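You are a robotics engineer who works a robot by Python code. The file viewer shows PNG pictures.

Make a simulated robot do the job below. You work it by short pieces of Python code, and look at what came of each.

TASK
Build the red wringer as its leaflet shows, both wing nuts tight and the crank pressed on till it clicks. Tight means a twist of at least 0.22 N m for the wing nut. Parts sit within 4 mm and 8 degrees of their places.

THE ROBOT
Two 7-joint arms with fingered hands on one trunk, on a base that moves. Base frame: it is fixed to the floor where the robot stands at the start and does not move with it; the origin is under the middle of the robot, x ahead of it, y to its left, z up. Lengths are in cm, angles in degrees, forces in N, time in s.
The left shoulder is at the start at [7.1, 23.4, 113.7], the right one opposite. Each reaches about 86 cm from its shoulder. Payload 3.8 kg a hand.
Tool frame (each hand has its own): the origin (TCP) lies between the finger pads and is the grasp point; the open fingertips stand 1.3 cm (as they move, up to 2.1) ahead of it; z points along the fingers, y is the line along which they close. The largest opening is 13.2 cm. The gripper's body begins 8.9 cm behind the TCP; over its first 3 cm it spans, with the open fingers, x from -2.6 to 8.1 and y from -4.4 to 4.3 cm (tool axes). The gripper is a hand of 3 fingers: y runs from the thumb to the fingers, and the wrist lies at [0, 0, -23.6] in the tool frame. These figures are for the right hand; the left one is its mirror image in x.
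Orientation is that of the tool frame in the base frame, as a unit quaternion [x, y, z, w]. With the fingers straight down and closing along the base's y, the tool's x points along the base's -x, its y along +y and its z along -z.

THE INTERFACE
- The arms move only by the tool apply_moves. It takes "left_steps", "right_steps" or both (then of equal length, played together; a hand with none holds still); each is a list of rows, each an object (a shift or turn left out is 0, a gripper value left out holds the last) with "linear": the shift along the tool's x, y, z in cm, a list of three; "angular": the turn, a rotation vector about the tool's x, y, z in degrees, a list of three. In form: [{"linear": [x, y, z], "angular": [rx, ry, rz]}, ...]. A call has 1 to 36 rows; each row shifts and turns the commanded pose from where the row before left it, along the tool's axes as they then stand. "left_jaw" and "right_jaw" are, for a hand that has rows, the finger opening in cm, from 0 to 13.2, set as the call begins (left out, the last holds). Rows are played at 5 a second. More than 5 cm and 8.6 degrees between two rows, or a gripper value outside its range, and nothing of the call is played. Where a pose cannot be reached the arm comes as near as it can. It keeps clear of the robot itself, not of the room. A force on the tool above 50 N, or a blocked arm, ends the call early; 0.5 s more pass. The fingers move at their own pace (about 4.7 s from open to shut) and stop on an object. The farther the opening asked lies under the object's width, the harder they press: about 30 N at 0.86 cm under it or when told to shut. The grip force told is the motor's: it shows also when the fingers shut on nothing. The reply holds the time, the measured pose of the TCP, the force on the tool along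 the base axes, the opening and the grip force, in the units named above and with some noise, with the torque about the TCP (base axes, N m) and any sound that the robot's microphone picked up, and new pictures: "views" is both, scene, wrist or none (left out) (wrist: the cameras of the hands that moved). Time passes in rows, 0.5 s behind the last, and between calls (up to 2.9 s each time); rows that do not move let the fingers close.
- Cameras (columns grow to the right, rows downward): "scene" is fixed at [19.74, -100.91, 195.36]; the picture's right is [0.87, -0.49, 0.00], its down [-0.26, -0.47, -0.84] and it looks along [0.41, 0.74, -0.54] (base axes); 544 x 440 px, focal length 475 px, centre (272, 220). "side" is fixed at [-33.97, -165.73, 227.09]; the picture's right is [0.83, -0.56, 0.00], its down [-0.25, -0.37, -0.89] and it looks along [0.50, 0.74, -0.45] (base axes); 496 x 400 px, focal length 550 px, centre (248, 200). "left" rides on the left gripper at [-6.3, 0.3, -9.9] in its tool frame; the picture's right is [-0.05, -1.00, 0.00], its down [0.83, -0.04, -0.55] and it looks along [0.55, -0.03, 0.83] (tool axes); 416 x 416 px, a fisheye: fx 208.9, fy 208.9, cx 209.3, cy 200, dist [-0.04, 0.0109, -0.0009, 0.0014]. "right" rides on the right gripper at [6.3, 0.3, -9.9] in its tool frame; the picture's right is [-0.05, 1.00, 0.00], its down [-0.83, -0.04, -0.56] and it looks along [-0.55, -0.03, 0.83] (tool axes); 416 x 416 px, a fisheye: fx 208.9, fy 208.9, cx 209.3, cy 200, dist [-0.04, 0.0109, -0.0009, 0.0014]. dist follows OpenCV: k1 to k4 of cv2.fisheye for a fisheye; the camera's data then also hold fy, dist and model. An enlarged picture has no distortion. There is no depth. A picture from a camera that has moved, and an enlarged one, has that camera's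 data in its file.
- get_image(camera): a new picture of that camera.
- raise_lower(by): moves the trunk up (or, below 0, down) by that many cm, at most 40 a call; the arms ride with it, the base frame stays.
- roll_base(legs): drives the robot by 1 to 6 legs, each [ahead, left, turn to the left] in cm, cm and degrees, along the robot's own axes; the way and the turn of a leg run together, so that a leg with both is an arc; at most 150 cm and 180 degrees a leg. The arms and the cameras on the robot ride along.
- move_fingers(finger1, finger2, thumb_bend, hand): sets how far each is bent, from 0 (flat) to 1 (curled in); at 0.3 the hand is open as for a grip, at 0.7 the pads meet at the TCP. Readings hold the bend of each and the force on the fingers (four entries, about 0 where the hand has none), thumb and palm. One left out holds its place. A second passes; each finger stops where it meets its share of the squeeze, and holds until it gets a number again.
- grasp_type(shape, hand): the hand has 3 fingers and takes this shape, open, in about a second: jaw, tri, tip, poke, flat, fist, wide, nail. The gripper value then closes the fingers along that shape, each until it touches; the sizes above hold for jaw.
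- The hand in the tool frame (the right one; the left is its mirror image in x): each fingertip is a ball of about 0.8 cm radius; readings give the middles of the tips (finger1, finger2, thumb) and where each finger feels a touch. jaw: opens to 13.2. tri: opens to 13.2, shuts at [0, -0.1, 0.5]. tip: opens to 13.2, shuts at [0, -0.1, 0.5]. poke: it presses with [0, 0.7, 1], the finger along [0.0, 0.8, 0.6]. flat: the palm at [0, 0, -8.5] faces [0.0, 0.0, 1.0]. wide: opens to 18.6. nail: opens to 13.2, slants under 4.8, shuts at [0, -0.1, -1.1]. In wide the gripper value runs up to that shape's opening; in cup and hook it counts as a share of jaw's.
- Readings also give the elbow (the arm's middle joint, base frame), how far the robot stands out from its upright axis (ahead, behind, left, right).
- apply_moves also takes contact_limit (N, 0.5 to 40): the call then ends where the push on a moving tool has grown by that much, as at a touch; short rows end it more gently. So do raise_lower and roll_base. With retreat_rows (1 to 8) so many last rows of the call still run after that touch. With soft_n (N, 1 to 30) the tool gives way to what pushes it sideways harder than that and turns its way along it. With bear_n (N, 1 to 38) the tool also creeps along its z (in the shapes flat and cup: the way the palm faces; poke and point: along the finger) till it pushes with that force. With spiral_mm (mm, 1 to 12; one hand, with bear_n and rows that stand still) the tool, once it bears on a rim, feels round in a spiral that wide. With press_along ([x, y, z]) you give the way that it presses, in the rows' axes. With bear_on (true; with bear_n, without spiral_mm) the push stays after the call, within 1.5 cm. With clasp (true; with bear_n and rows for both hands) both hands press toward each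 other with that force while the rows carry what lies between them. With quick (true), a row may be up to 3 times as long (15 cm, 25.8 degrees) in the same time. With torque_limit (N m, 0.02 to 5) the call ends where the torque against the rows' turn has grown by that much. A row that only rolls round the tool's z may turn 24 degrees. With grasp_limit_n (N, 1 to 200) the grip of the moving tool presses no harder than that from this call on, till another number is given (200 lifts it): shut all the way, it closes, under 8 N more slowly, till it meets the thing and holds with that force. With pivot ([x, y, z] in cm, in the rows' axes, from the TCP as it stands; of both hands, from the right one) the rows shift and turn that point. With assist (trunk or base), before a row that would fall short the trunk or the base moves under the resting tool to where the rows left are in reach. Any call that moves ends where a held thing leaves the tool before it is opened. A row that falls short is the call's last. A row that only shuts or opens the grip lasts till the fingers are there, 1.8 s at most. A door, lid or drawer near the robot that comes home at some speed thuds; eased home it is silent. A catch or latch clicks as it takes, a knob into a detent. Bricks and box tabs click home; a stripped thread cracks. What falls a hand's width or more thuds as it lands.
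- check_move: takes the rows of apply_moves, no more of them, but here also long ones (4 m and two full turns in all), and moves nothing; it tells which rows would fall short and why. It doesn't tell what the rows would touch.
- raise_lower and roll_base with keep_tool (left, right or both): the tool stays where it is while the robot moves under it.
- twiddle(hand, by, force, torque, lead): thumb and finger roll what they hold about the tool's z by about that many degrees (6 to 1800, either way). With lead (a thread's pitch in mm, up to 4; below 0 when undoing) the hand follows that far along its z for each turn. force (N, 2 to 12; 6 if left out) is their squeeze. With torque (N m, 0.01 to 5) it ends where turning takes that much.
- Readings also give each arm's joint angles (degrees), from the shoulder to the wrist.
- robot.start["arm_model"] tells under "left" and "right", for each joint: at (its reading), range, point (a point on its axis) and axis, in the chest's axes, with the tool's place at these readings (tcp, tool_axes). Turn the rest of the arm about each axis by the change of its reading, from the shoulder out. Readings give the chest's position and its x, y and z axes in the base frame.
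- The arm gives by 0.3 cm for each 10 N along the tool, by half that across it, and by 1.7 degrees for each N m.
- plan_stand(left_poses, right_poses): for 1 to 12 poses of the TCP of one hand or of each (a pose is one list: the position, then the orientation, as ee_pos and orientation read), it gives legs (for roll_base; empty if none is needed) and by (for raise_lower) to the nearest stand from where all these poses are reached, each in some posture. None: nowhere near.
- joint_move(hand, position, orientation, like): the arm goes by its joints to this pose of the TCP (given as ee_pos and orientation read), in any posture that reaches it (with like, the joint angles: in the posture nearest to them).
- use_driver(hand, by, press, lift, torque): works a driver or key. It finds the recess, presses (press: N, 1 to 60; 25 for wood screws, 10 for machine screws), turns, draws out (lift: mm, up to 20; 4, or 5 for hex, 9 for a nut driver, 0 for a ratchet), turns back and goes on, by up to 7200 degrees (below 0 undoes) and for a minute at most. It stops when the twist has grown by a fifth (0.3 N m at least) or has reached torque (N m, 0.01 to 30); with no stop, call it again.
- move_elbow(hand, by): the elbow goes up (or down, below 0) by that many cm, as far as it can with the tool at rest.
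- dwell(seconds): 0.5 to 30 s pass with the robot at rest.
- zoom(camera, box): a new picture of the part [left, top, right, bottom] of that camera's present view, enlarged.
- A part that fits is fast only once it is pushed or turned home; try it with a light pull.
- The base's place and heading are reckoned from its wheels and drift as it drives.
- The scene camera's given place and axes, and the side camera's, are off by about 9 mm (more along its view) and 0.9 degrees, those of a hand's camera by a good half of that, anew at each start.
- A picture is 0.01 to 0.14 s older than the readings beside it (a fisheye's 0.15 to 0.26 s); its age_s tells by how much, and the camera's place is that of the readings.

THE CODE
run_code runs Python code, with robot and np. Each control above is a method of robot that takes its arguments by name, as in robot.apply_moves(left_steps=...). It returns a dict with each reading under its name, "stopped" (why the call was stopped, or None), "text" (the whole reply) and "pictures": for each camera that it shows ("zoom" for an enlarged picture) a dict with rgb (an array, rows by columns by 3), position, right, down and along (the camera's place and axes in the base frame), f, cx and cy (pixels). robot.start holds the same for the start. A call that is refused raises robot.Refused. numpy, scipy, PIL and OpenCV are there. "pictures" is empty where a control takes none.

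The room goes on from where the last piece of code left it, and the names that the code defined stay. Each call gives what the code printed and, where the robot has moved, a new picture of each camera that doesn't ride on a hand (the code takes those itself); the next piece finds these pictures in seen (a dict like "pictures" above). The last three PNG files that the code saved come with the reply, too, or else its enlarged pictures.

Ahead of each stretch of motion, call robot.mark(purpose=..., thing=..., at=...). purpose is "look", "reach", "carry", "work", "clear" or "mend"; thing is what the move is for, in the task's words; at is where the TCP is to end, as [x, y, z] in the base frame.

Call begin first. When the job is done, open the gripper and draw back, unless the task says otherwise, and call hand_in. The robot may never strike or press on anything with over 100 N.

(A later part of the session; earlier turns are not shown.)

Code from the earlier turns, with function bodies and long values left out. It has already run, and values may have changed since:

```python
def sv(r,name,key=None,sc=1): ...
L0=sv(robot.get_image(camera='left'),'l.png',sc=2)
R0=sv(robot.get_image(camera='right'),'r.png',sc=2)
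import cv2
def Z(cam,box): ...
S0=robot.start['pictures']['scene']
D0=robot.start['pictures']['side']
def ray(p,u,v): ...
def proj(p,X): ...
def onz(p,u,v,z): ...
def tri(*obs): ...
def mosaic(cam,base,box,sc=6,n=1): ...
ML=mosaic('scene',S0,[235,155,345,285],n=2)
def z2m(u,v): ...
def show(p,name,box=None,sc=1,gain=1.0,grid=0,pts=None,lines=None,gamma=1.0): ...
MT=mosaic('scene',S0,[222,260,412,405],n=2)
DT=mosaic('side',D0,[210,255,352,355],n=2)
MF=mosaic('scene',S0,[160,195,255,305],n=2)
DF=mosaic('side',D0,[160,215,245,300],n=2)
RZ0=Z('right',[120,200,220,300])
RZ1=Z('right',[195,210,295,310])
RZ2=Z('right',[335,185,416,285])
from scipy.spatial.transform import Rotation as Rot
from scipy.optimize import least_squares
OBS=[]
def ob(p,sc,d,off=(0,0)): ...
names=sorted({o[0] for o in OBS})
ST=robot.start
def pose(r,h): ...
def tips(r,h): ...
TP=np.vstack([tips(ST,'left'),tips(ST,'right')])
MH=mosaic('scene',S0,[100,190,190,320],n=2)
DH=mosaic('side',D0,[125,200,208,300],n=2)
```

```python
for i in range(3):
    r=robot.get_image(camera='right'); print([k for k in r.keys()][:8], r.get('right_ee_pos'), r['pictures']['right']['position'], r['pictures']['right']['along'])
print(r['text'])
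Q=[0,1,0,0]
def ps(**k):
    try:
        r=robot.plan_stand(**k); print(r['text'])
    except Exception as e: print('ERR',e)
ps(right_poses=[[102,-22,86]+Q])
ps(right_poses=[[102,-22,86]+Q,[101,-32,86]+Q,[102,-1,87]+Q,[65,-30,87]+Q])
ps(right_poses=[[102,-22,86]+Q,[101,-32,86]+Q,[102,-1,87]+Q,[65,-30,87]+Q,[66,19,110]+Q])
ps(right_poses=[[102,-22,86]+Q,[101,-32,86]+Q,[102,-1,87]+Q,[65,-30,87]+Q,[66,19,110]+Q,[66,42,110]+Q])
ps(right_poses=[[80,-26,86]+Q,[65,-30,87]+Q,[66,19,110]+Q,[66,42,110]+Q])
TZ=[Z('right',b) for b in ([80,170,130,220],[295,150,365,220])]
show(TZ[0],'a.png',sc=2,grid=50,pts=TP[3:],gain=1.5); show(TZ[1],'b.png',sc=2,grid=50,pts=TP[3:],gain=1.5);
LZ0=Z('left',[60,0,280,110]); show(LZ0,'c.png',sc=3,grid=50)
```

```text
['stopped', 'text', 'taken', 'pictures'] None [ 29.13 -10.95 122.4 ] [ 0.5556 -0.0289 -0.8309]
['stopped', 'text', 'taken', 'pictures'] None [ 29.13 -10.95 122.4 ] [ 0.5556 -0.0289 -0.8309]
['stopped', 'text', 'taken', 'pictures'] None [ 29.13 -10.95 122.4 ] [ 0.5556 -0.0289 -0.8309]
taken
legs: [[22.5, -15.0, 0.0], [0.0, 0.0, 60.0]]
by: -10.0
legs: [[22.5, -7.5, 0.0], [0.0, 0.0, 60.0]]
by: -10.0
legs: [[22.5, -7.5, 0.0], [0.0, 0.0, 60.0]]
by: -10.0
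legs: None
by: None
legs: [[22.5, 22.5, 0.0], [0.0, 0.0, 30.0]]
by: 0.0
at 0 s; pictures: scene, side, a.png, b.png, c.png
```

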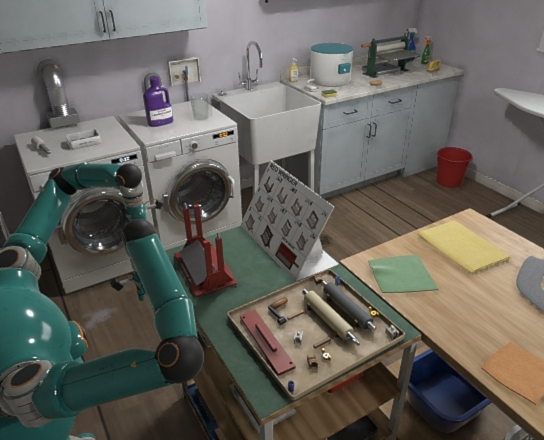

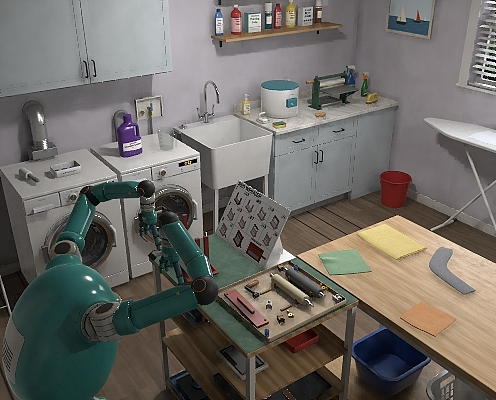

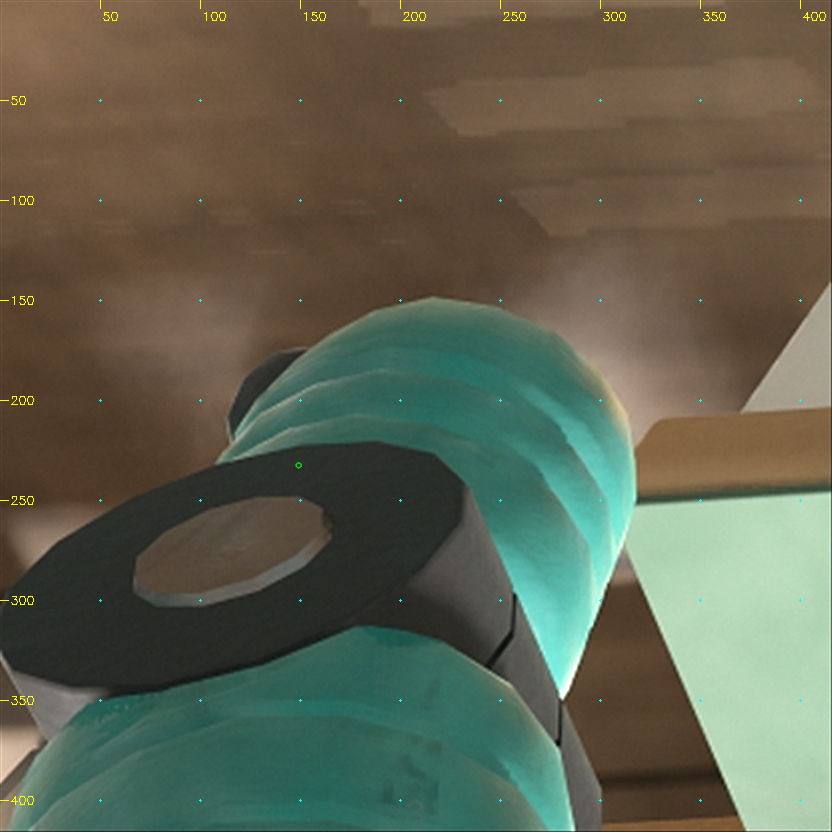

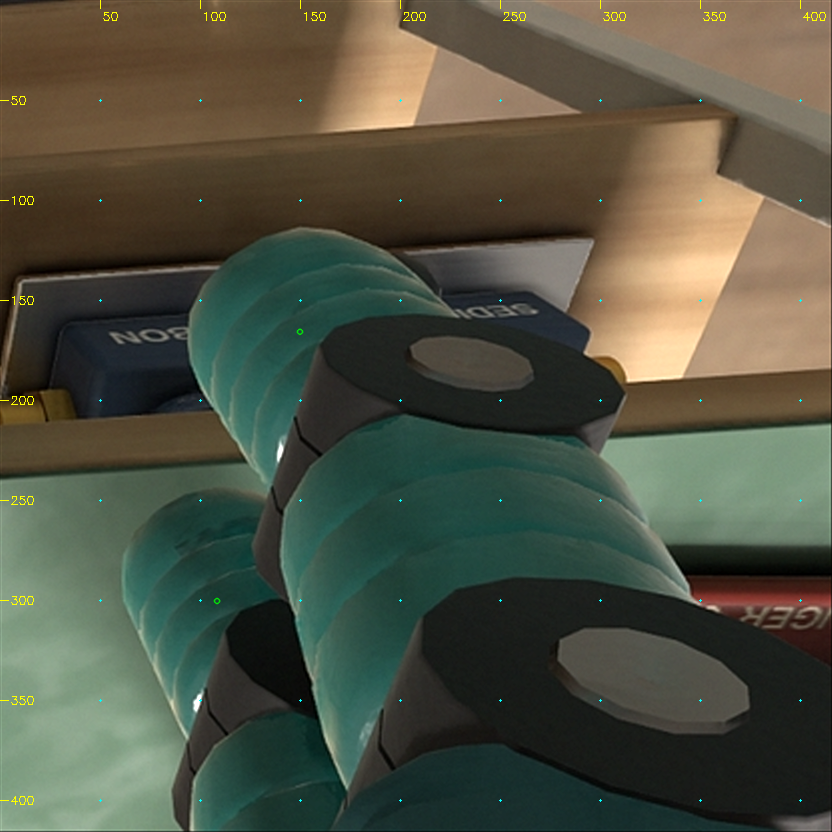

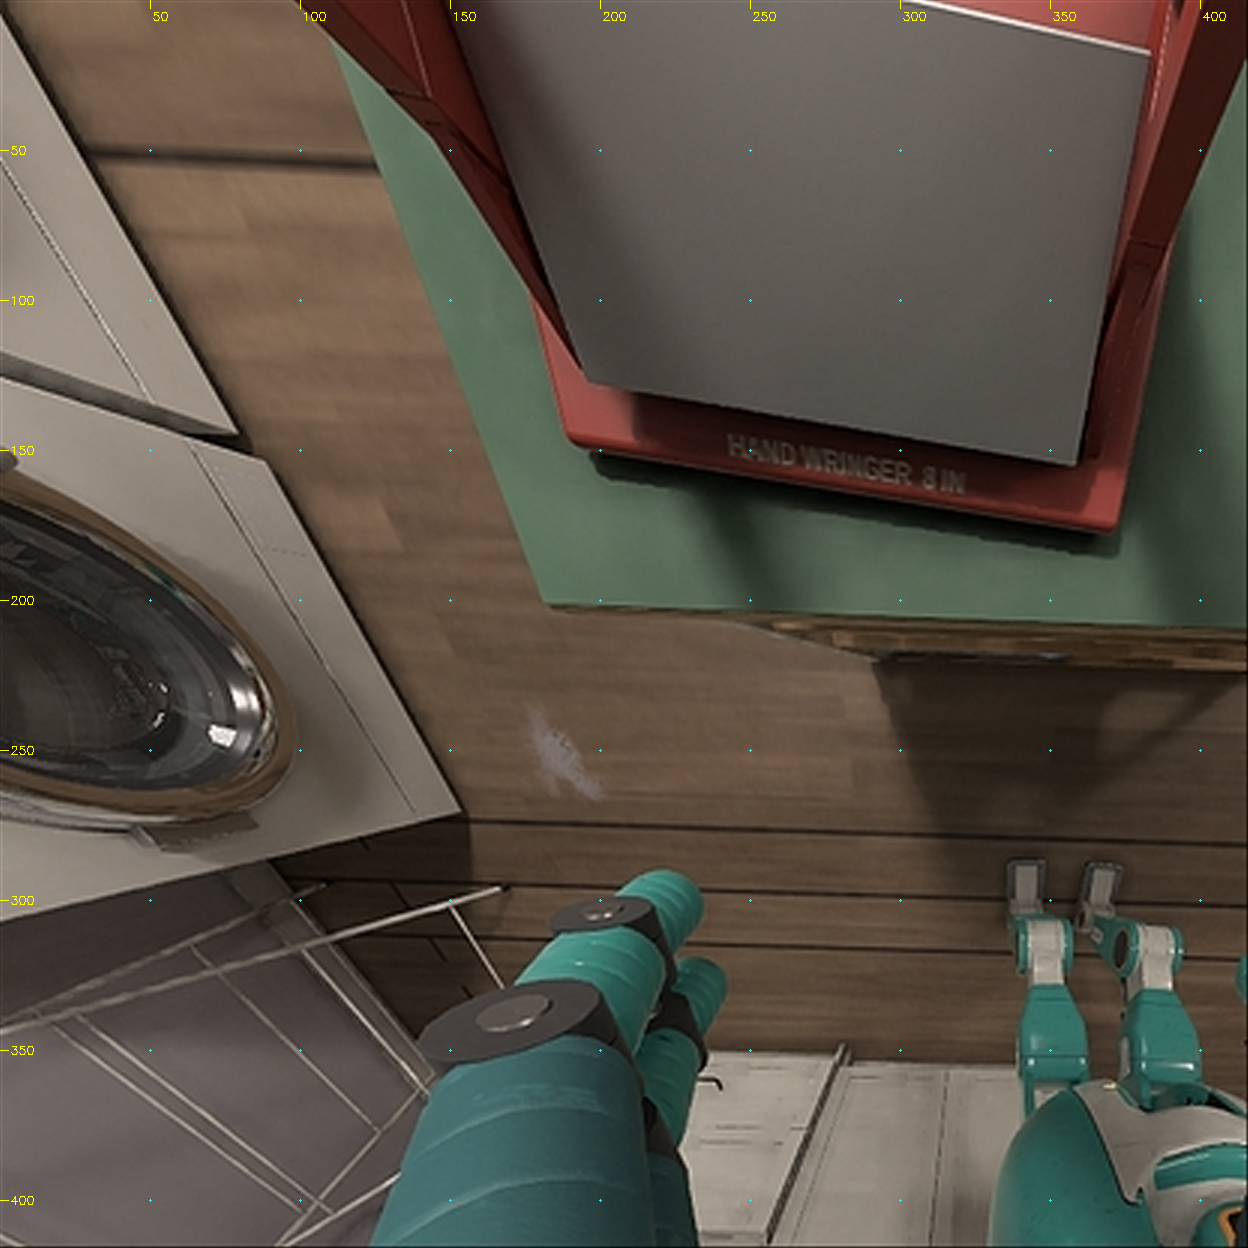

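```python
LZ0['cam']='left'
for t in TZ: t['cam']='right'
ob(LZ0,3,dict(tc1=(545,604),pl1=(585,380),pl4=(1078,464),wa2=(264,461),wa3=(237,434)))
ob(RZ2,2.5,dict(tc1=(724,112),wa3=(647,85)))
OBS.pop()
ob(MF,2.2,dict(pl4=(484,1196)))
ob(DH,2,dict(wa3=(90,939),wa2=(51,973),tl2=(194,415),tl1=(255,396),tr1=(437,859),tr2=(504,835),st1=(612,156),pL2a=(696,188),pL2b=(743,177),pL2c=(683,174)))
ob(MH,2,dict(tr1=(499,1297)))
KNOWN={'tl1':(TP[0],0.2),'tl2':(TP[1],0.2),'tr1':(TP[3],0.2),'tr2':(TP[4],0.2)}
SAMEZ=[['b1','b2','b3','b4','h1','h2'],['sp1','sp2'],['n1','n2'],['w1','w2'],['k1a','k1b','k1c','k1d','k2a','k2b','k2d'],['st1','st2'],['pl1','pl4'],['pL1a','pL1b','pL1c','pL2a','pL2b','pL2c'],['sL1','sL2']]
VERT=[('pL1a','sL1'),('pL2b','sL2')]
KZ={'wa2':(0,0.5),'wa3':(0,0.5)}
# wide matches scene-side
WS=mosaic('scene',S0,[0,0,544,440],sc=3); WD=mosaic('side',D0,[0,0,496,400],sc=3); WS['cam']='scene'; WD['cam']='side'
sift=cv2.SIFT_create(8000)
k1,d1=sift.detectAndCompute(cv2.cvtColor(WS['rgb'],cv2.COLOR_RGB2GRAY),None); k2,d2=sift.detectAndCompute(cv2.cvtColor(WD['rgb'],cv2.COLOR_RGB2GRAY),None)
m=[a for a,b in cv2.BFMatcher().knnMatch(d1,d2,k=2) if a.distance<0.65*b.distance and k1[a.queryIdx].size<10]
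P1=np.float32([k1[a.queryIdx].pt for a in m]); P2=np.float32([k2[a.trainIdx].pt for a in m])
F,inl=cv2.findFundamentalMat(P1,P2,cv2.FM_RANSAC,0.6,0.999); inl=inl.ravel()>0; P1=P1[inl];P2=P2[inl]
sel=[]
for i in range(len(P1)):
    if all(np.linalg.norm(P1[i]-P1[j])>110 for j in sel): sel.append(i)
print(len(m),len(P1),len(sel))
for i in sel: OBS.append(('s%d'%i,WS,*P1[i])); OBS.append(('s%d'%i,WD,*P2[i]))
CAM={c:np.zeros(6) for c in ('scene','side','left','right')}
EP={0:np.zeros(3)}   # reported frame -> world
def epT(e):
    R=Rot.from_euler('z',e[2],degrees=True).as_matrix(); c=np.array([70,10,0.])
    return R,c-R@c+np.array([e[0],e[1],0])
def cor(p,cam=None,ep=None,dp=None):
    cam=cam or CAM; ep=ep or EP
    c=cam[p['cam']]; A=np.stack([p['right'],p['down'],p['along']],1)
    U,_,Vt=np.linalg.svd(A); A=U@Vt
    pos=p['position']+A@c[:3]; A=A@Rot.from_rotvec(np.radians(c[3:])).as_matrix()
    if p['cam'] in('left','right'):
        R,t=epT(ep[p.get('ep',0)]); pos=R@pos+t; A=R@A
        d=(dp if dp is not None else DP).get(pkey(p))
        if d is not None: pos=pos+d[:3]; A=Rot.from_rotvec(np.radians(d[3:])).as_matrix()@A
    q=dict(p); q.update(position=pos,right=A[:,0],down=A[:,1],along=A[:,2]); return q
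def pkey(p): return (p['cam'],)+tuple(np.round(p['position'],2))
DP={}; PTS={}
SIGP=[0.06,0.1]
def BA(verbose=True):
    cnt={}
    for o in OBS: cnt.setdefault(o[0],set()).add(pkey(o[1]))
    names=[n for n in cnt if len(cnt[n])>1 or n in KNOWN]
    for n in names:
        if n not in PTS: PTS[n]=KNOWN[n][0] if n in KNOWN else tri(*[(cor(o[1]),o[2],o[3]) for o in OBS if o[0]==n])[0]
    ix={n:i for i,n in enumerate(names)}
    pics={}
    for o in OBS:
        if o[0] in ix: pics.setdefault(id(o[1]),[o[1],[],[]]); pics[id(o[1])][1].append(ix[o[0]]); pics[id(o[1])][2].append(o[2:4])
    cams=list(CAM); eps=[e for e in EP if e!=0]; dps=sorted({pkey(v[0]) for v in pics.values() if v[0]['cam'] in('left','right')})
    x0=np.concatenate([CAM[c] for c in cams]+[EP[e] for e in eps]+[DP.get(k,np.zeros(6)) for k in dps]+[PTS[n] for n in names])
    n1=24;n2=n1+3*len(eps);n3=n2+6*len(dps)
    def un(x):
        ep={0:np.zeros(3)}; ep.update({e:x[n1+3*i:n1+3*i+3] for i,e in enumerate(eps)})
        return {c:x[6*i:6*i+6] for i,c in enumerate(cams)},ep,{k:x[n2+6*i:n2+6*i+6] for i,k in enumerate(dps)},x[n3:].reshape(-1,3)
    def res(x,det=False,sp=None):
        cam,ep,dp,X=un(x); out=[]
        def add(v,cols):
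            out.append(np.atleast_1d(v))
            if sp is not None: sp.append((len(out[-1]),cols))
        pc=lambda i:list(range(n3+3*i,n3+3*i+3))
        for p,ii,uv in pics.values():
            q=cor(p,cam,ep,dp); e=proj(q,X[ii])-np.array(uv)
            dist=np.linalg.norm(np.array([PTS[names[i]] for i in ii])-p['position'],axis=1)
            s=np.hypot(0.7,p['f']*0.015/dist)[:,None]
            if det:
                for i,ee,ss in zip(ii,e,s):
                    if np.linalg.norm(ee)/ss>2.5: print('  res',names[i],pkey(p)[:2],ee.round(1))
            if sp is None: out.append((e/s).ravel())
            else:
                cc=list(range(6*cams.index(p['cam']),6*cams.index(p['cam'])+6))
                if pkey(p) in dps:
                    j=dps.index(pkey(p)); cc+=list(range(n2+6*j,n2+6*j+6))
                    if p.get('ep',0): j=eps.index(p['ep']); cc+=list(range(n1+3*j,n1+3*j+3))
                for i,ee in zip(ii,e/s): add(ee,cc+pc(i))
        for j,c in enumerate(cams):
            s=np.array([.7,.7,1.2,.7,.7,.7]) if c in('scene','side') else np.array([.3,.3,.4,.4,.4,.4])
            add(cam[c]/s,list(range(6*j,6*j+6)))
        for j,e in enumerate(eps): add(ep[e]/np.array([1.5,1.5,1.5]),list(range(n1+3*j,n1+3*j+3)))
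        for j,k in enumerate(dps): add(dp[k]/np.repeat(SIGP,3),list(range(n2+6*j,n2+6*j+6)))
        for n,v in KNOWN.items():
            if n in ix:
                R,t=epT(ep[v[2] if len(v)>2 else 0]); add((X[ix[n]]-(R@v[0]+t))/v[1],pc(ix[n])+list(range(n1,n2)))
        for n,(z,s) in KZ.items():
            if n in ix: add((X[ix[n],2]-z)/s,pc(ix[n]))
        for g in SAMEZ:
            g=[ix[n] for n in g if n in ix]
            if len(g)>1: add((X[g,2]-X[g,2].mean())/0.03,sum([pc(i)[2:] for i in g],[]))
        for a,b in VERT:
            if a in ix and b in ix: add((X[ix[a],:2]-X[ix[b],:2])/0.04,pc(ix[a])+pc(ix[b]))
        return np.concatenate(out)
    sp=[]; r0=res(x0,sp=sp); S=np.zeros((len(r0),len(x0)),bool); k=0
    for n,c in sp: S[k:k+n,c]=True; k+=n
    from scipy.optimize._numdiff import approx_derivative,group_columns
    from scipy.sparse import csc_matrix
    Ss=csc_matrix(S); gr=group_columns(Ss)
    s=least_squares(res,x0,jac=lambda x:approx_derivative(res,x,method='2-point',abs_step=1e-5,sparsity=(Ss,gr)).toarray(),loss='soft_l1',f_scale=2.0,x_scale='jac',max_nfev=80)
    cam,ep,dp,X=un(s.x); CAM.update(cam); EP.update(ep); DP.update(dp)
    C=np.linalg.pinv(s.jac.T@s.jac); sd=np.sqrt(np.diag(C))
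    global PSD; PSD={n:sd[n3+3*i:n3+3*i+3] for n,i in ix.items()}
    for n in names: PTS[n]=X[ix[n]]
    if verbose:
        print('cost',round(s.cost,1),len(r0),len(x0)); res(s.x,True)
        for i,c in enumerate(cams): print(c,CAM[c].round(2),sd[6*i:6*i+6].round(2))
        for i,e in enumerate(eps): print('ep',e,EP[e].round(2),sd[n1+3*i:n1+3*i+3].round(2))
def pp(*pre):
    for n in sorted(PTS):
        if any(n.startswith(x) for x in pre): print(n,PTS[n].round(2),PSD[n].round(2))
np.set_printoptions(suppress=True,linewidth=160)
BA(); pp('b','h','k','n','p','sL','sp','st','t','w')
```

```text
301 179 33
cost 1227.7 411 255
  res b4 ('scene', np.float64(19.74)) [-0.6 -2.5]
  res sp2 ('scene', np.float64(19.74)) [1.5 5.8]
  res n2 ('scene', np.float64(19.74)) [-0.6  3.8]
  res w2 ('scene', np.float64(19.74)) [-0.7  3.6]
  res sp2 ('side', np.float64(-33.97)) [-1.4 -1.4]
  res w2 ('side', np.float64(-33.97)) [ 0.6 -2.1]
  res k2a ('side', np.float64(-33.97)) [-1.4 -3.8]
  res k2b ('side', np.float64(-33.97)) [-1.6 -3.7]
  res k2d ('side', np.float64(-33.97)) [-2.2 -3. ]
  res n1 ('right', np.float64(29.13)) [ 7.4 -0.5]
  res h1 ('right', np.float64(29.13)) [ 0.7 -2. ]
  res b1 ('right', np.float64(29.13)) [ 0.6 -2.2]
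  res st1 ('scene', np.float64(19.74)) [ 1.9 -0.3]
  res st2 ('scene', np.float64(19.74)) [ 1.9 -0.9]
  res pL1a ('scene', np.float64(19.74)) [2.3 0.2]
  res pL2a ('scene', np.float64(19.74)) [2.6 1.1]
  res pL2c ('scene', np.float64(19.74)) [1.9 0.8]
  res sL1 ('scene', np.float64(19.74)) [-1.9 -0.3]
  res sL2 ('scene', np.float64(19.74)) [-2.3 -0.9]
  res pl1 ('scene', np.float64(19.74)) [-3.2 -1.6]
  res sL1 ('right', np.float64(29.13)) [-2.1  0. ]
  res sL2 ('right', np.float64(29.13)) [-2.9  1.5]
  res pl1 ('right', np.float64(29.13)) [-3.9  5.8]
  res pl2 ('right', np.float64(29.13)) [-4.  -0.2]
  res st2 ('side', np.float64(-33.97)) [-6.   2.3]
  res tr1 ('side', np.float64(-33.97)) [6.6 0.6]
  res st1 ('side', np.float64(-33.97)) [-8.2  0.7]
  res pL2b ('side', np.float64(-33.97)) [-4.  -0.9]
  res pL2c ('side', np.float64(-33.97)) [-2.   0.1]
  res tr1 ('scene', np.float64(19.74)) [-1.8 -0.7]
  res s24 ('scene', np.float64(19.74)) [-0.7  2. ]
  res s25 ('scene', np.float64(19.74)) [-1.2  1.8]
  res s39 ('scene', np.float64(19.74)) [-1.5  1.9]
  res s40 ('scene', np.float64(19.74)) [-0.9  2. ]
  res s48 ('scene', np.float64(19.74)) [0.2 2.5]
  res s54 ('scene', np.float64(19.74)) [-2.1 -0.4]
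  res s72 ('scene', np.float64(19.74)) [1.  1.5]
  res s75 ('scene', np.float64(19.74)) [-2.  -0.9]
  res s105 ('scene', np.float64(19.74)) [ 1.9 -1.1]
  res s110 ('scene', np.float64(19.74)) [ 1.7 -1.4]
  res s130 ('scene', np.float64(19.74)) [-1.3 -1.5]
  res s138 ('scene', np.float64(19.74)) [-1.1 -1.8]
  res s139 ('scene', np.float64(19.74)) [ 0.8 -1.8]
  res s149 ('scene', np.float64(19.74)) [-1.2 -9.4]
  res s150 ('scene', np.float64(19.74)) [-16.1  -0.9]
  res s152 ('scene', np.float64(19.74)) [ 1.7 -1.7]
  res s158 ('scene', np.float64(19.74)) [-1.2 -1.7]
  res s159 ('scene', np.float64(19.74)) [ 1.7 -1.5]
  res s163 ('scene', np.float64(19.74)) [ 2.  -1.9]
  res s175 ('scene', np.float64(19.74)) [ 1.9 -0.4]
  res s178 ('scene', np.float64(19.74)) [-0.2  3. ]
  res s8 ('side', np.float64(-33.97)) [ 0.2 -2.4]
  res s10 ('side', np.float64(-33.97)) [ 0.5 -2.6]
  res s24 ('side', np.float64(-33.97)) [ 0.6 -3.9]
  res s25 ('side', np.float64(-33.97)) [ 1.2 -3.3]
  res s39 ('side', np.float64(-33.97)) [ 1.7 -4.1]
  res s40 ('side', np.float64(-33.97)) [ 1.  -5.1]
  res s48 ('side', np.float64(-33.97)) [-0.3 -5. ]
  res s51 ('side', np.float64(-33.97)) [-1.8  1.3]
  res s54 ('side', np.float64(-33.97)) [5.6 0.3]
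  res s58 ('side', np.float64(-33.97)) [-4.8 -0.1]
  res s63 ('side', np.float64(-33.97)) [-3.3  0.7]
  res s72 ('side', np.float64(-33.97)) [-1.8 -3.1]
  res s74 ('side', np.float64(-33.97)) [-0.2  2.5]
  res s75 ('side', np.float64(-33.97)) [12.8  0.9]
  res s92 ('side', np.float64(-33.97)) [0.5 4.4]
  res s105 ('side', np.float64(-33.97)) [-5.8  2.1]
  res s110 ('side', np.float64(-33.97)) [-3.7  6.9]
  res s126 ('side', np.float64(-33.97)) [-0.3  9.5]
  res s130 ('side', np.float64(-33.97)) [17.3  5.8]
  res s138 ('side', np.float64(-33.97)) [ 2.  17.2]
  res s139 ('side', np.float64(-33.97)) [-0.8 13.5]
  res s146 ('side', np.float64(-33.97)) [ 0.8 12.6]
  res s149 ('side', np.float64(-33.97)) [1.2 2.6]
  res s152 ('side', np.float64(-33.97)) [-8.9 15.3]
  res s158 ('side', np.float64(-33.97)) [ 3.5 10.2]
  res s159 ('side', np.float64(-33.97)) [-23.3   8.7]
  res s163 ('side', np.float64(-33.97)) [-16.7   7.6]
  res s175 ('side', np.float64(-33.97)) [-24.1   0.6]
  res s178 ('side', np.float64(-33.97)) [  0.1 -12.9]
scene [ 0.02  0.51 -3.87 -0.12  0.06 -0.3 ] [0.37 0.37 1.21 0.13 0.16 0.21]
side [ 0.24 -1.04 -5.54  0.34 -0.09 -0.13] [0.52 0.52 1.95 0.13 0.16 0.19]
left [-0.72 -0.02 -0.13  0.92  0.16  0.  ] [0.43 0.25 0.28 0.38 0.25 0.23]
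right [ 1.51 -0.03  1.77  0.22  0.45 -0.03] [0.49 0.19 0.38 0.18 0.22 0.21]
b1 [66.33  3.65 84.09] [0.4  0.5  0.54]
b2 [72.18  3.61 84.08] [0.45 0.5  0.54]
b3 [ 71.56 -23.51  84.04] [0.44 0.5  0.54]
b4 [ 65.79 -23.39  84.05] [0.39 0.49 0.54]
h1 [67.07  2.11 84.09] [0.41 0.5  0.54]
h2 [ 70.88 -21.91  84.06] [0.43 0.49 0.54]
hub [76.14 -5.66 84.12] [0.48 0.49 0.54]
k1a [ 76.28 -22.47  85.  ] [0.48 0.5  0.54]
k1b [ 78.67 -23.23  84.97] [0.5  0.51 0.54]
k1c [ 77.5  -26.56  84.99] [0.49 0.51 0.54]
k1d [ 75.15 -25.79  85.02] [0.47 0.51 0.54]
k2a [99.31  8.51 84.99] [0.72 0.58 0.54]
k2b [101.78   7.82  84.99] [0.74 0.58 0.54]
k2d [98.13  5.15 84.99] [0.7  0.57 0.54]
n1 [ 82.32 -24.16  83.56] [0.55 0.54 0.58]
n2 [107.11 -16.58  83.12] [0.84 0.65 0.66]
pL1a [ 63.52  43.85 104.95] [0.41 0.68 0.4 ]
pL1b [ 65.43  43.87 104.96] [0.43 0.68 0.4 ]
pL1c [ 63.52  45.23 104.96] [0.42 0.7  0.4 ]
pL2a [ 67.79  43.75 104.96] [0.45 0.69 0.4 ]
pL2b [ 69.71  43.74 104.96] [0.46 0.69 0.4 ]
pL2c [ 67.86  45.08 104.96] [0.45 0.7  0.4 ]
pl1 [58.79 41.66 88.64] [0.28 0.53 0.37]
pl2 [67.67 43.98 90.11] [0.48 0.78 0.54]
pl4 [57.56 19.7  88.67] [0.26 0.41 0.37]
sL1 [63.54 43.85 91.52] [0.41 0.68 0.48]
sL2 [69.72 43.73 91.5 ] [0.47 0.69 0.48]
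sp1 [ 66.48 -29.23  85.77] [0.4  0.51 0.54]
sp2 [105.26   1.8   85.78] [0.76 0.54 0.54]
st1 [ 65.6   48.03 105.09] [0.55 1.25 0.71]
st2 [ 68.42  23.5  105.09] [0.54 1.01 0.71]
tc1 [50.95 49.53 85.41] [0.26 0.58 0.42]
tl1 [ 42.99  30.18 109.62] [0.19 0.2  0.15]
tl2 [ 40.59  30.21 109.58] [0.19 0.19 0.15]
tr1 [ 34.51  -4.07 111.59] [0.15 0.18 0.2 ]
tr2 [ 36.46  -4.03 111.84] [0.16 0.18 0.18]
w1 [ 78.19 -14.39  86.45] [0.49 0.49 0.53]
w2 [105.76 -27.11  86.41] [0.76 0.58 0.53]
wa2 [ 75.49 153.6   -0.04] [0.57 0.95 0.45]
wa3 [ 78.77 155.41   0.13] [0.59 0.98 0.46]
at 0 s; pictures: 118_zoom.png, 119_zoom.png, 120_zoom.png
```

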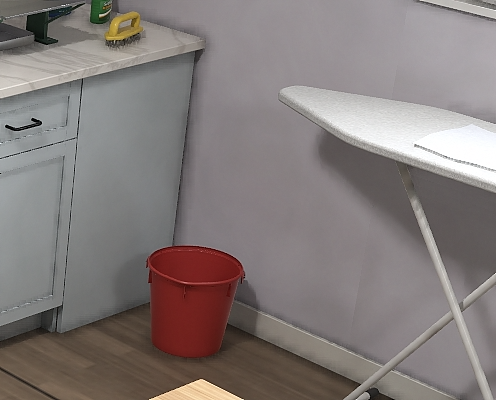

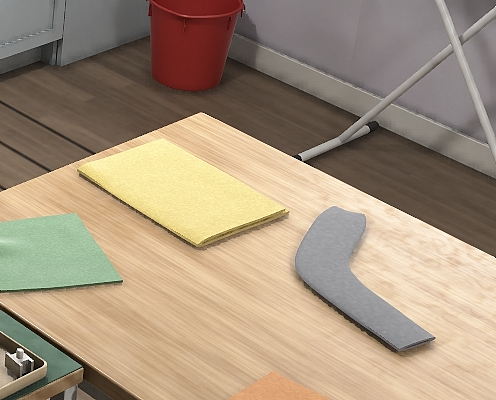

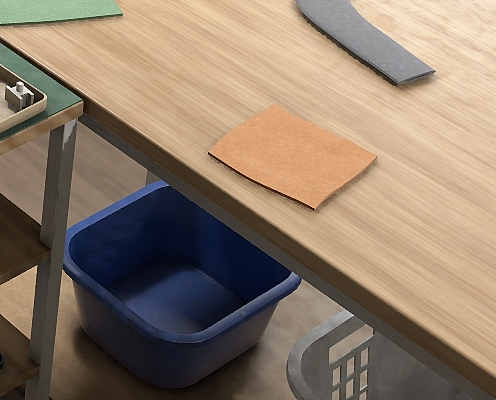

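```python
_ls=least_squares
class _S: pass
def least_squares(res,x0,jac=None,loss=None,f_scale=2.0,x_scale=None,max_nfev=60):
    x=x0.copy(); lam=1e-4
    cost=lambda r:np.sum(f_scale**2*(np.sqrt(1+(r/f_scale)**2)-1))
    r=res(x); c=cost(r)
    for it in range(max_nfev):
        w=(1+(r/f_scale)**2)**-0.25; J=jac(x)*w[:,None]; H=J.T@J; g=J.T@(r*w); ok=False
        for _ in range(12):
            d=-np.linalg.solve(H+lam*np.diag(np.diag(H))+1e-9*np.eye(len(x)),g); r2=res(x+d); c2=cost(r2)
            if c2<c: ok=True; break
            lam*=5
        if not ok: break
        x=x+d; dc=c-c2; r=r2; c=c2; lam=max(lam/10,1e-12)
        if dc<1e-4 and lam<1e-8: break
    s=_S(); s.x=x; s.cost=c; s.jac=J; s.it=it; return s
BA(); pp('b','h','k','n','p','sL','sp','st','t','w')
```

```text
cost 78.7 411 255
  res s150 ('scene', np.float64(19.74)) [-3.7 -9. ]
  res s150 ('side', np.float64(-33.97)) [2.5 2.4]
scene [ 0.01 -0.17 -1.38 -0.65 -0.13  0.58] [0.31 0.26 0.56 0.09 0.13 0.15]
side [ 0.23 -0.3   0.44  0.41 -0.23  0.07] [0.47 0.37 0.9  0.09 0.13 0.14]
left [-0.01 -0.18  0.67  0.93 -0.54 -0.02] [0.23 0.21 0.21 0.29 0.21 0.2 ]
right [-0.17  0.13 -0.49  0.01 -0.44  0.06] [0.2  0.14 0.19 0.16 0.16 0.17]
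b1 [63.89  0.42 87.72] [0.19 0.2  0.23]
b2 [69.43  0.31 87.72] [0.21 0.21 0.23]
b3 [ 68.75 -25.62  87.72] [0.22 0.22 0.23]
b4 [ 63.25 -25.46  87.71] [0.2  0.21 0.23]
h1 [64.59 -1.05 87.73] [0.19 0.2  0.23]
h2 [ 68.11 -24.08  87.73] [0.22 0.21 0.23]
hub [73.19 -8.56 87.72] [0.23 0.21 0.24]
k1a [ 73.18 -24.73  88.76] [0.23 0.22 0.24]
k1b [ 75.44 -25.48  88.73] [0.24 0.23 0.24]
k1c [ 74.31 -28.66  88.75] [0.24 0.23 0.24]
k1d [ 72.08 -27.9   88.78] [0.23 0.23 0.24]
k2a [94.91  4.28 88.75] [0.32 0.26 0.24]
k2b [97.23  3.59 88.76] [0.33 0.26 0.24]
k2d [93.82  1.13 88.76] [0.31 0.25 0.24]
n1 [ 78.48 -26.8   87.81] [0.25 0.23 0.25]
n2 [101.62 -20.12  87.81] [0.35 0.27 0.25]
pL1a [ 62.19  40.34 106.67] [0.21 0.29 0.18]
pL1b [ 64.07  40.33 106.68] [0.22 0.3  0.18]
pL1c [ 62.25  41.69 106.67] [0.21 0.3  0.18]
pL2a [ 66.27  40.2  106.69] [0.22 0.3  0.18]
pL2b [ 68.17  40.12 106.69] [0.23 0.29 0.18]
pL2c [ 66.37  41.47 106.68] [0.22 0.3  0.18]
pl1 [58.28 40.6  89.05] [0.19 0.3  0.22]
pl2 [65.93 40.06 92.48] [0.24 0.38 0.28]
pl4 [56.86 19.36 89.06] [0.16 0.23 0.22]
sL1 [62.19 40.35 93.57] [0.21 0.29 0.22]
sL2 [68.14 40.12 93.54] [0.23 0.29 0.22]
sp1 [ 63.87 -31.09  89.49] [0.21 0.22 0.24]
sp2 [100.7   -1.84  89.5 ] [0.34 0.26 0.24]
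st1 [ 63.17  41.08 108.72] [0.24 0.43 0.26]
st2 [ 65.7   17.91 108.72] [0.23 0.35 0.26]
tc1 [50.9  48.3  85.85] [0.19 0.39 0.29]
tl1 [ 43.41  30.06 109.58] [0.13 0.18 0.14]
tl2 [ 41.06  30.08 109.54] [0.13 0.18 0.14]
tr1 [ 34.5   -3.99 112.03] [0.11 0.15 0.14]
tr2 [ 36.79  -3.99 112.08] [0.12 0.17 0.14]
w1 [ 75.16 -16.92  89.94] [0.23 0.21 0.23]
w2 [101.11 -29.34  89.94] [0.36 0.28 0.24]
wa2 [ 76.11 154.82   0.06] [0.48 0.84 0.45]
wa3 [ 79.39 156.71   0.16] [0.49 0.87 0.46]
at 0 s; pictures: none, as the robot has not moved
```

```python
OBS[:]=[o for o in OBS if o[0]!='s150']
AM=ST['arm_model']
def rotm(a,t):
    K=np.array([[0,-a[2],a[1]],[a[2],0,-a[0]],[-a[1],a[0],0]]); return np.eye(3)+np.sin(t)*K+(1-np.cos(t))*K@K
_AM={h:dict(at=np.array(AM[h]['at']),rg=np.array(AM[h]['range']),pt=np.array(AM[h]['point']),ax=np.array(AM[h]['axis'])/np.linalg.norm(AM[h]['axis'],axis=1)[:,None],tcp=np.array(AM[h]['tcp']),R=np.array(AM[h]['tool_axes']).T) for h in AM}
def fk(h,q):
    m=_AM[h]; R=np.eye(3); t=np.zeros(3); P=[];A=[]
    for i in range(7):
        P.append(R@m['pt'][i]+t); A.append(R@m['ax'][i])
        Ri=rotm(m['ax'][i],np.radians(q[i]-m['at'][i])); t=t+R@(m['pt'][i]-Ri@m['pt'][i]); R=R@Ri
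    return R@m['tcp']+t,R@m['R'],np.array(P),np.array(A)
def chest(r): return np.array(r['chest position'],float),np.array(r['chest axes'],float).T
def chest_at(x,y,hd,base=None):
    r=base or ST; c,C=chest(r); b=r['robot x, y, heading']; Rz=Rot.from_euler('z',hd-b[2],degrees=True).as_matrix()
    return Rz@(c-[b[0],b[1],0])+[x,y,0],Rz@C
def ik(h,p,R,ch,q0=None,it=80):
    m=_AM[h]; c,C=ch; pt=C.T@(np.array(p)-c); Rt=C.T@R.as_matrix(); q=np.array(m['at'] if q0 is None else q0,float)
    lo=m['rg'][:,0]+2; hi=m['rg'][:,1]-2
    for k in range(it):
        x,Rx,P,A=fk(h,q); e=np.concatenate([pt-x,20*Rot.from_matrix(Rt@Rx.T).as_rotvec()])
        if np.linalg.norm(e)<0.02: break
        J=np.vstack([np.cross(A,x-P).T,20*A.T]); act=np.ones(7)
        for _ in range(3):
            Ja=J*act; d=Ja.T@np.linalg.solve(Ja@Ja.T+2*np.eye(6),e); d=np.degrees(d); d*=min(1,15/max(1e-9,abs(d).max()))
            bad=((q>=hi-1e-6)&(d>0))|((q<=lo+1e-6)&(d<0))
            if not bad.any(): break
            act[bad]=0
        q=np.clip(q+d,lo,hi)
    return q,np.linalg.norm(e)
DOWN=Rot.from_quat([0,1,0,0])
def ori(yaw=0,tilt=0,side=0):
    # yaw about base z; tilt>0: fingers lean toward the (yawed) +x; side>0: fingers lean toward the (yawed) +y
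    return Rot.from_euler('z',yaw,degrees=True)*Rot.from_euler('x',side,degrees=True)*Rot.from_euler('y',-tilt,degrees=True)*DOWN
print(ori(0,30).as_matrix().round(2))
for h in('left','right'):
    best=0
    for e in range(2,60,4):
        q=_AM[h]['at'].copy(); q[3]=e; x,R,P,A=fk(h,q); best=max(best,np.linalg.norm(P[5]-P[1]))
    print(h,best, chest(ST)[0]+chest(ST)[1]@P[1])
def rel(p0,R0,p1,R1): return {'linear':[float(v) for v in R0.inv().apply(np.array(p1,float)-p0)],'angular':[float(v) for v in np.degrees((R0.inv()*R1).as_rotvec())]}
p0,R0_=pose(ST,'right')
for x,z in((66,88),(72,88),(78,88),(84,88),(90,88)):
    r=robot.check_move(right_steps=[rel(p0,R0_,[x,-23,z],DOWN)]); print(x,r['text'])
    ps(right_poses=[[x,-23,z]+Q])
```

```text
[[-0.87  0.    0.5 ]
 [ 0.    1.    0.  ]
 [-0.5   0.   -0.87]]
left 62.27728857828784 [  7.046025  23.43     113.626845]
right 62.2869201966879 [  7.051796 -23.33     113.613934]
66 every row is in reach
right fingertips at the last pose, as now bent (base frame): [[64.7, -15.5, 87.5], [67.1, -15.5, 87.5], [65.9, -30.4, 87.6]]
legs: [[7.5, 0.0, 0.0]]
by: -10.0
72 right hand would fall short: row 1 (row 1: the arm is stretched; short by 3.0 cm and 0.0 degrees; no clear posture reaches the last pose from here; it does with the base 10.0 cm ahead and 0.0 to the left; it does with the tool turned by [21.0, -21.0, 0.0] degrees about the base axes; with assist the robot looks for a place from which the rows are in reach)
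right fingertips at the last pose, as now bent (base frame): [[70.7, -15.5, 87.5], [73.1, -15.5, 87.5], [71.9, -30.4, 87.6]]
legs: [[15.0, 0.0, 0.0]]
by: 0.0
78 right hand would fall short: row 1 (row 1: the arm is stretched; short by 10.1 cm and 0.0 degrees; no clear posture reaches the last pose from here; it does with the base 20.0 cm ahead and 0.0 to the left; with assist the robot looks for a place from which the rows are in reach)
right fingertips at the last pose, as now bent (base frame): [[76.7, -15.5, 87.5], [79.1, -15.5, 87.5], [77.9, -30.4, 87.6]]
legs: [[22.5, 0.0, 0.0]]
by: 0.0
84 right hand would fall short: row 1 (row 1: the arm is stretched; short by 16.9 cm and 0.0 degrees; no clear posture reaches the last pose from here; it does with the base 20.0 cm ahead and 0.0 to the left; with assist the robot looks for a place from which the rows are in reach)
right fingertips at the last pose, as now bent (base frame): [[82.7, -15.5, 87.5], [85.1, -15.5, 87.5], [83.9, -30.4, 87.6]]
legs: [[22.5, 0.0, 0.0], [0.0, 0.0, 15.0]]
by: 0.0
90 right hand would fall short: row 1 (row 1: the arm is stretched; short by 23.5 cm and 0.0 degrees; no clear posture reaches the last pose from here; it does with the base 30.0 cm ahead and 0.0 to the left; with assist the robot looks for a place from which the rows are in reach)
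right fingertips at the last pose, as now bent (base frame): [[88.7, -15.5, 87.5], [91.1, -15.5, 87.5], [89.9, -30.4, 87.6]]
legs: [[22.5, -7.5, 0.0], [0.0, 0.0, 30.0]]
by: 0.0
at 0 s; pictures: scene, side
```

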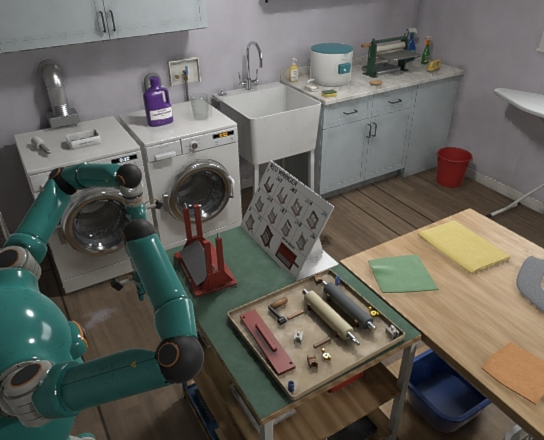

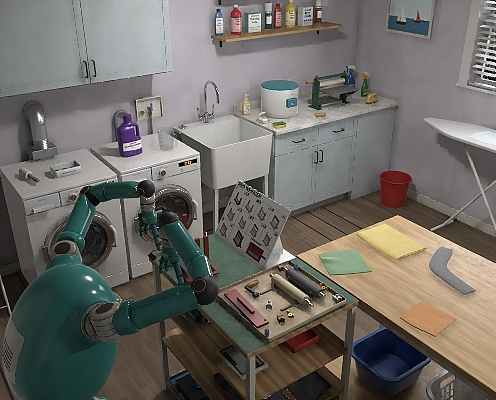

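```python
print(onz(cor(L0),457/2,293/2,2),onz(cor(L0),523/2,297/2,2),onz(cor(R0),628/3,146/3,2),onz(cor(R0),738/3,146/3,2))
print('table edge',onz(cor(R0),350/3,601/3,86),onz(cor(R0),1220/3,548/3,86))
za=Z('right',[130,0,330,40]); za['cam']='right'; zb=Z('left',[200,130,350,330]); zb['cam']='left'
show(za,'a.png',sc=2,grid=50); show(zb,'b.png',sc=2,grid=50); show(WD,'c.png',box=[0,500,1100,1200],grid=100);
```

```text
[10.47935733 10.82410305  2.        ] [10.89029784 -9.18113079  2.        ] [ 10.89062975 -10.6343208    2.        ] [11.12518165  9.49535216  2.        ]
table edge [ 52.49707638 -34.08592906  86.        ] [50.62841547 47.14189132 86.        ]
at 0 s; pictures: a.png, b.png, c.png
```

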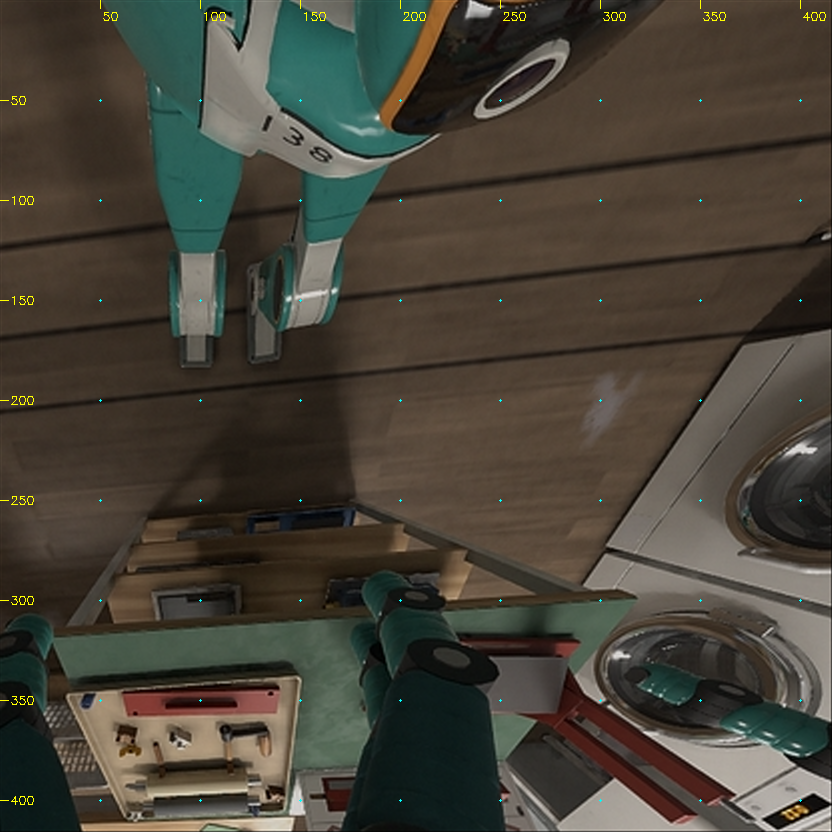

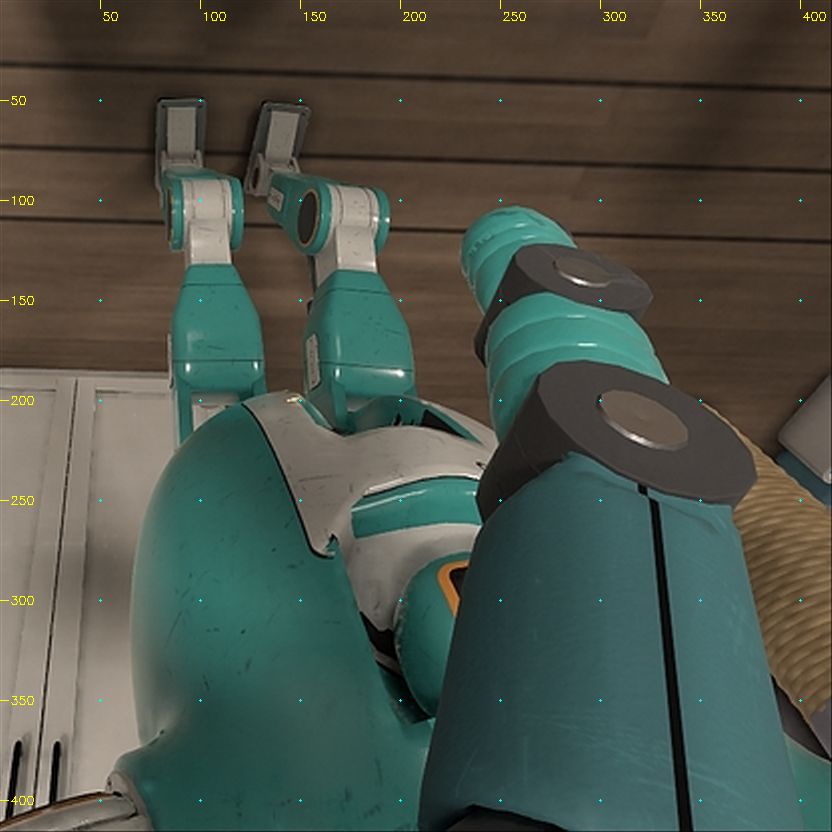

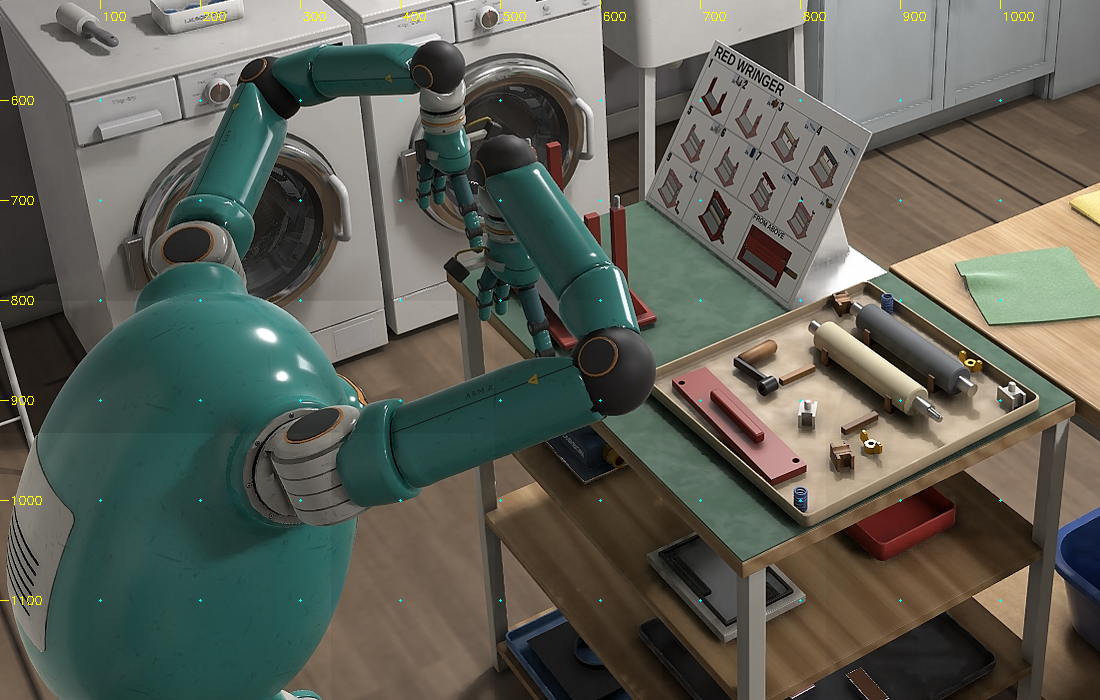

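```python
print(tri((cor(za),395/2,585/2),(cor(zb),350/2,220/2)),tri((cor(za),610/2,570/2),(cor(zb),205/2,212/2)))
for uv in ((290,392),(380,397),(430,420)):
    o,d=ray(cor(zb),uv[0]/2,uv[1]/2); print([ (o+d*(y-o[1])/d[1]).round(1) for y in (10,5,0,-5)])
for uv in ((350,177),(250,155),(450,132)):
    o,d=ray(cor(za),uv[0]/2,uv[1]/2); print([ (o+d*(z-o[2])/d[2]).round(1) for z in (110,100,90,80)])
print('leaf',onz(cor(ML),33,425,86.2).round(1),onz(cor(ML),362,757,86.2).round(1),tri((cor(ML),595,312),(cor(WD),872,632)))
FY=-3.8
tg=dict(k1=([73.7,-26.7,88.3],70.9),k2=([95.5,2.4,88.3],71),r1=([87,-12,90],0),r2=([95,-12,90],0),w1=([75.2,-16.9,88.3],50),w2=([101.1,-29.3,88.3],80),s1=([63.9,-31.1,89.5],0),s2=([100.7,-1.8,89.5],0),bar=([66.3,-12.6,89],0),n2=([101.6,-20.1,88.3],0),
 slL=([65.2,40.9,112],FY),slR=([63.7,18,112],FY),slRlo=([63.7,18,99],FY),mid=([64.4,29.5,114],FY),stL=([63.2,41,111],FY),cr=([66,12,97],FY))
def wr(p,ch,h='right'):
    return np.linalg.norm(np.array(p)+[0,0,23.6]-(ch[0]+ch[1]@_AM[h]['pt'][1]))
for st in ((30,8,30),(28,8,35),(30,5,25),(32,8,20),(27,5,40),(25,3,50),(32,10,25)):
    ch=chest_at(*st); print(st,(ch[0]+ch[1]@_AM['right']['pt'][1]).round(1),{k:round(float(wr(v[0],ch)),1) for k,v in tg.items()})
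```

```text
(array([39.16084555, 10.29582797, 96.19709425]), [4.07, 4.07]) (array([ 38.97029494,  19.8223817 , 101.33048825]), [0.27, 0.27])
[array([17.7, 10. , 88. ]), array([ 6. ,  5. , 75.9]), array([-5.8,  0. , 63.8]), array([-17.5,  -5. ,  51.8])]
[array([27.7, 10. , 98.4]), array([19.8,  5. , 90.3]), array([12. ,  0. , 82.2]), array([ 4.1, -5. , 74.2])]
[array([ 30.3,  10. , 102.1]), array([23.3,  5. , 95.5]), array([16.4,  0. , 88.9]), array([ 9.5, -5. , 82.3])]
[array([ 23.7,  -6.9, 110. ]), array([ 19.5,  -3.6, 100. ]), array([15.4, -0.4, 90. ]), array([11.3,  2.9, 80. ])]
[array([ 23.2,  -9.5, 110. ]), array([ 18.7,  -8.2, 100. ]), array([14.2, -6.9, 90. ]), array([ 9.7, -5.7, 80. ])]
[array([ 23.1,  -4.6, 110. ]), array([ 18.6,   0.4, 100. ]), array([14.1,  5.5, 90. ]), array([ 9.6, 10.5, 80. ])]
leaf [88.  48.8 86.2] [89.1  7.3 86.2] (array([102.25125201,   5.14075991, 114.07054671]), [0.03, 0.03])
(30, 8, 30) [ 47.9  -8.5 113.6] {'k1': 31.6, 'k2': 48.8, 'r1': 39.2, 'r2': 47.2, 'w1': 28.6, 'w2': 57.1, 's1': 27.7, 's2': 53.2, 'bar': 18.9, 'n2': 55.0, 'slL': 56.8, 'slR': 37.9, 'slRlo': 32.1, 'mid': 47.9, 'stL': 55.9, 'cr': 28.2}
(28, 8, 35) [ 47.3  -6.9 113.6] {'k1': 33.1, 'k2': 49.1, 'r1': 40.1, 'r2': 48.0, 'w1': 29.7, 'w2': 58.3, 's1': 29.4, 's2': 53.7, 'bar': 19.9, 'n2': 55.9, 'slL': 55.5, 'slR': 37.0, 'slRlo': 31.1, 'mid': 46.8, 'stL': 54.6, 'cr': 27.5}
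(30, 5, 25) [ 46.4 -13.  113.6] {'k1': 30.6, 'k2': 51.5, 'r1': 40.6, 'r2': 48.6, 'w1': 29.1, 'w2': 57.1, 's1': 25.2, 's2': 55.4, 'bar': 19.9, 'n2': 55.7, 'slL': 61.2, 'slR': 41.7, 'slRlo': 36.6, 'mid': 52.0, 'stL': 60.3, 'cr': 32.5}
(32, 8, 20) [ 46.8 -11.3 113.6] {'k1': 31.0, 'k2': 50.7, 'r1': 40.2, 'r2': 48.2, 'w1': 29.0, 'w2': 57.2, 's1': 26.1, 's2': 54.8, 'bar': 19.6, 'n2': 55.5, 'slL': 59.6, 'slR': 40.4, 'slRlo': 35.0, 'mid': 50.5, 'stL': 58.7, 'cr': 31.0}
(27, 5, 40) [ 47.5  -8.1 113.6] {'k1': 32.2, 'k2': 49.2, 'r1': 39.7, 'r2': 47.7, 'w1': 29.1, 'w2': 57.7, 's1': 28.2, 's2': 53.6, 'bar': 19.4, 'n2': 55.4, 'slL': 56.6, 'slR': 37.8, 'slRlo': 32.0, 'mid': 47.7, 'stL': 55.7, 'cr': 28.2}
(25, 3, 50) [ 47.5  -6.4 113.6] {'k1': 33.2, 'k2': 48.9, 'r1': 39.9, 'r2': 47.9, 'w1': 29.7, 'w2': 58.4, 's1': 29.7, 's2': 53.4, 'bar': 19.9, 'n2': 55.9, 'slL': 55.1, 'slR': 36.6, 'slRlo': 30.6, 'mid': 46.3, 'stL': 54.1, 'cr': 27.0}
(32, 10, 25) [ 48.4  -8.  113.6] {'k1': 31.5, 'k2': 48.3, 'r1': 38.8, 'r2': 46.8, 'w1': 28.3, 'w2': 56.9, 's1': 27.8, 's2': 52.7, 'bar': 18.5, 'n2': 54.6, 'slL': 56.2, 'slR': 37.3, 'slRlo': 31.5, 'mid': 47.3, 'stL': 55.3, 'cr': 27.5}
at 0 s; pictures: none, as the robot has not moved
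```

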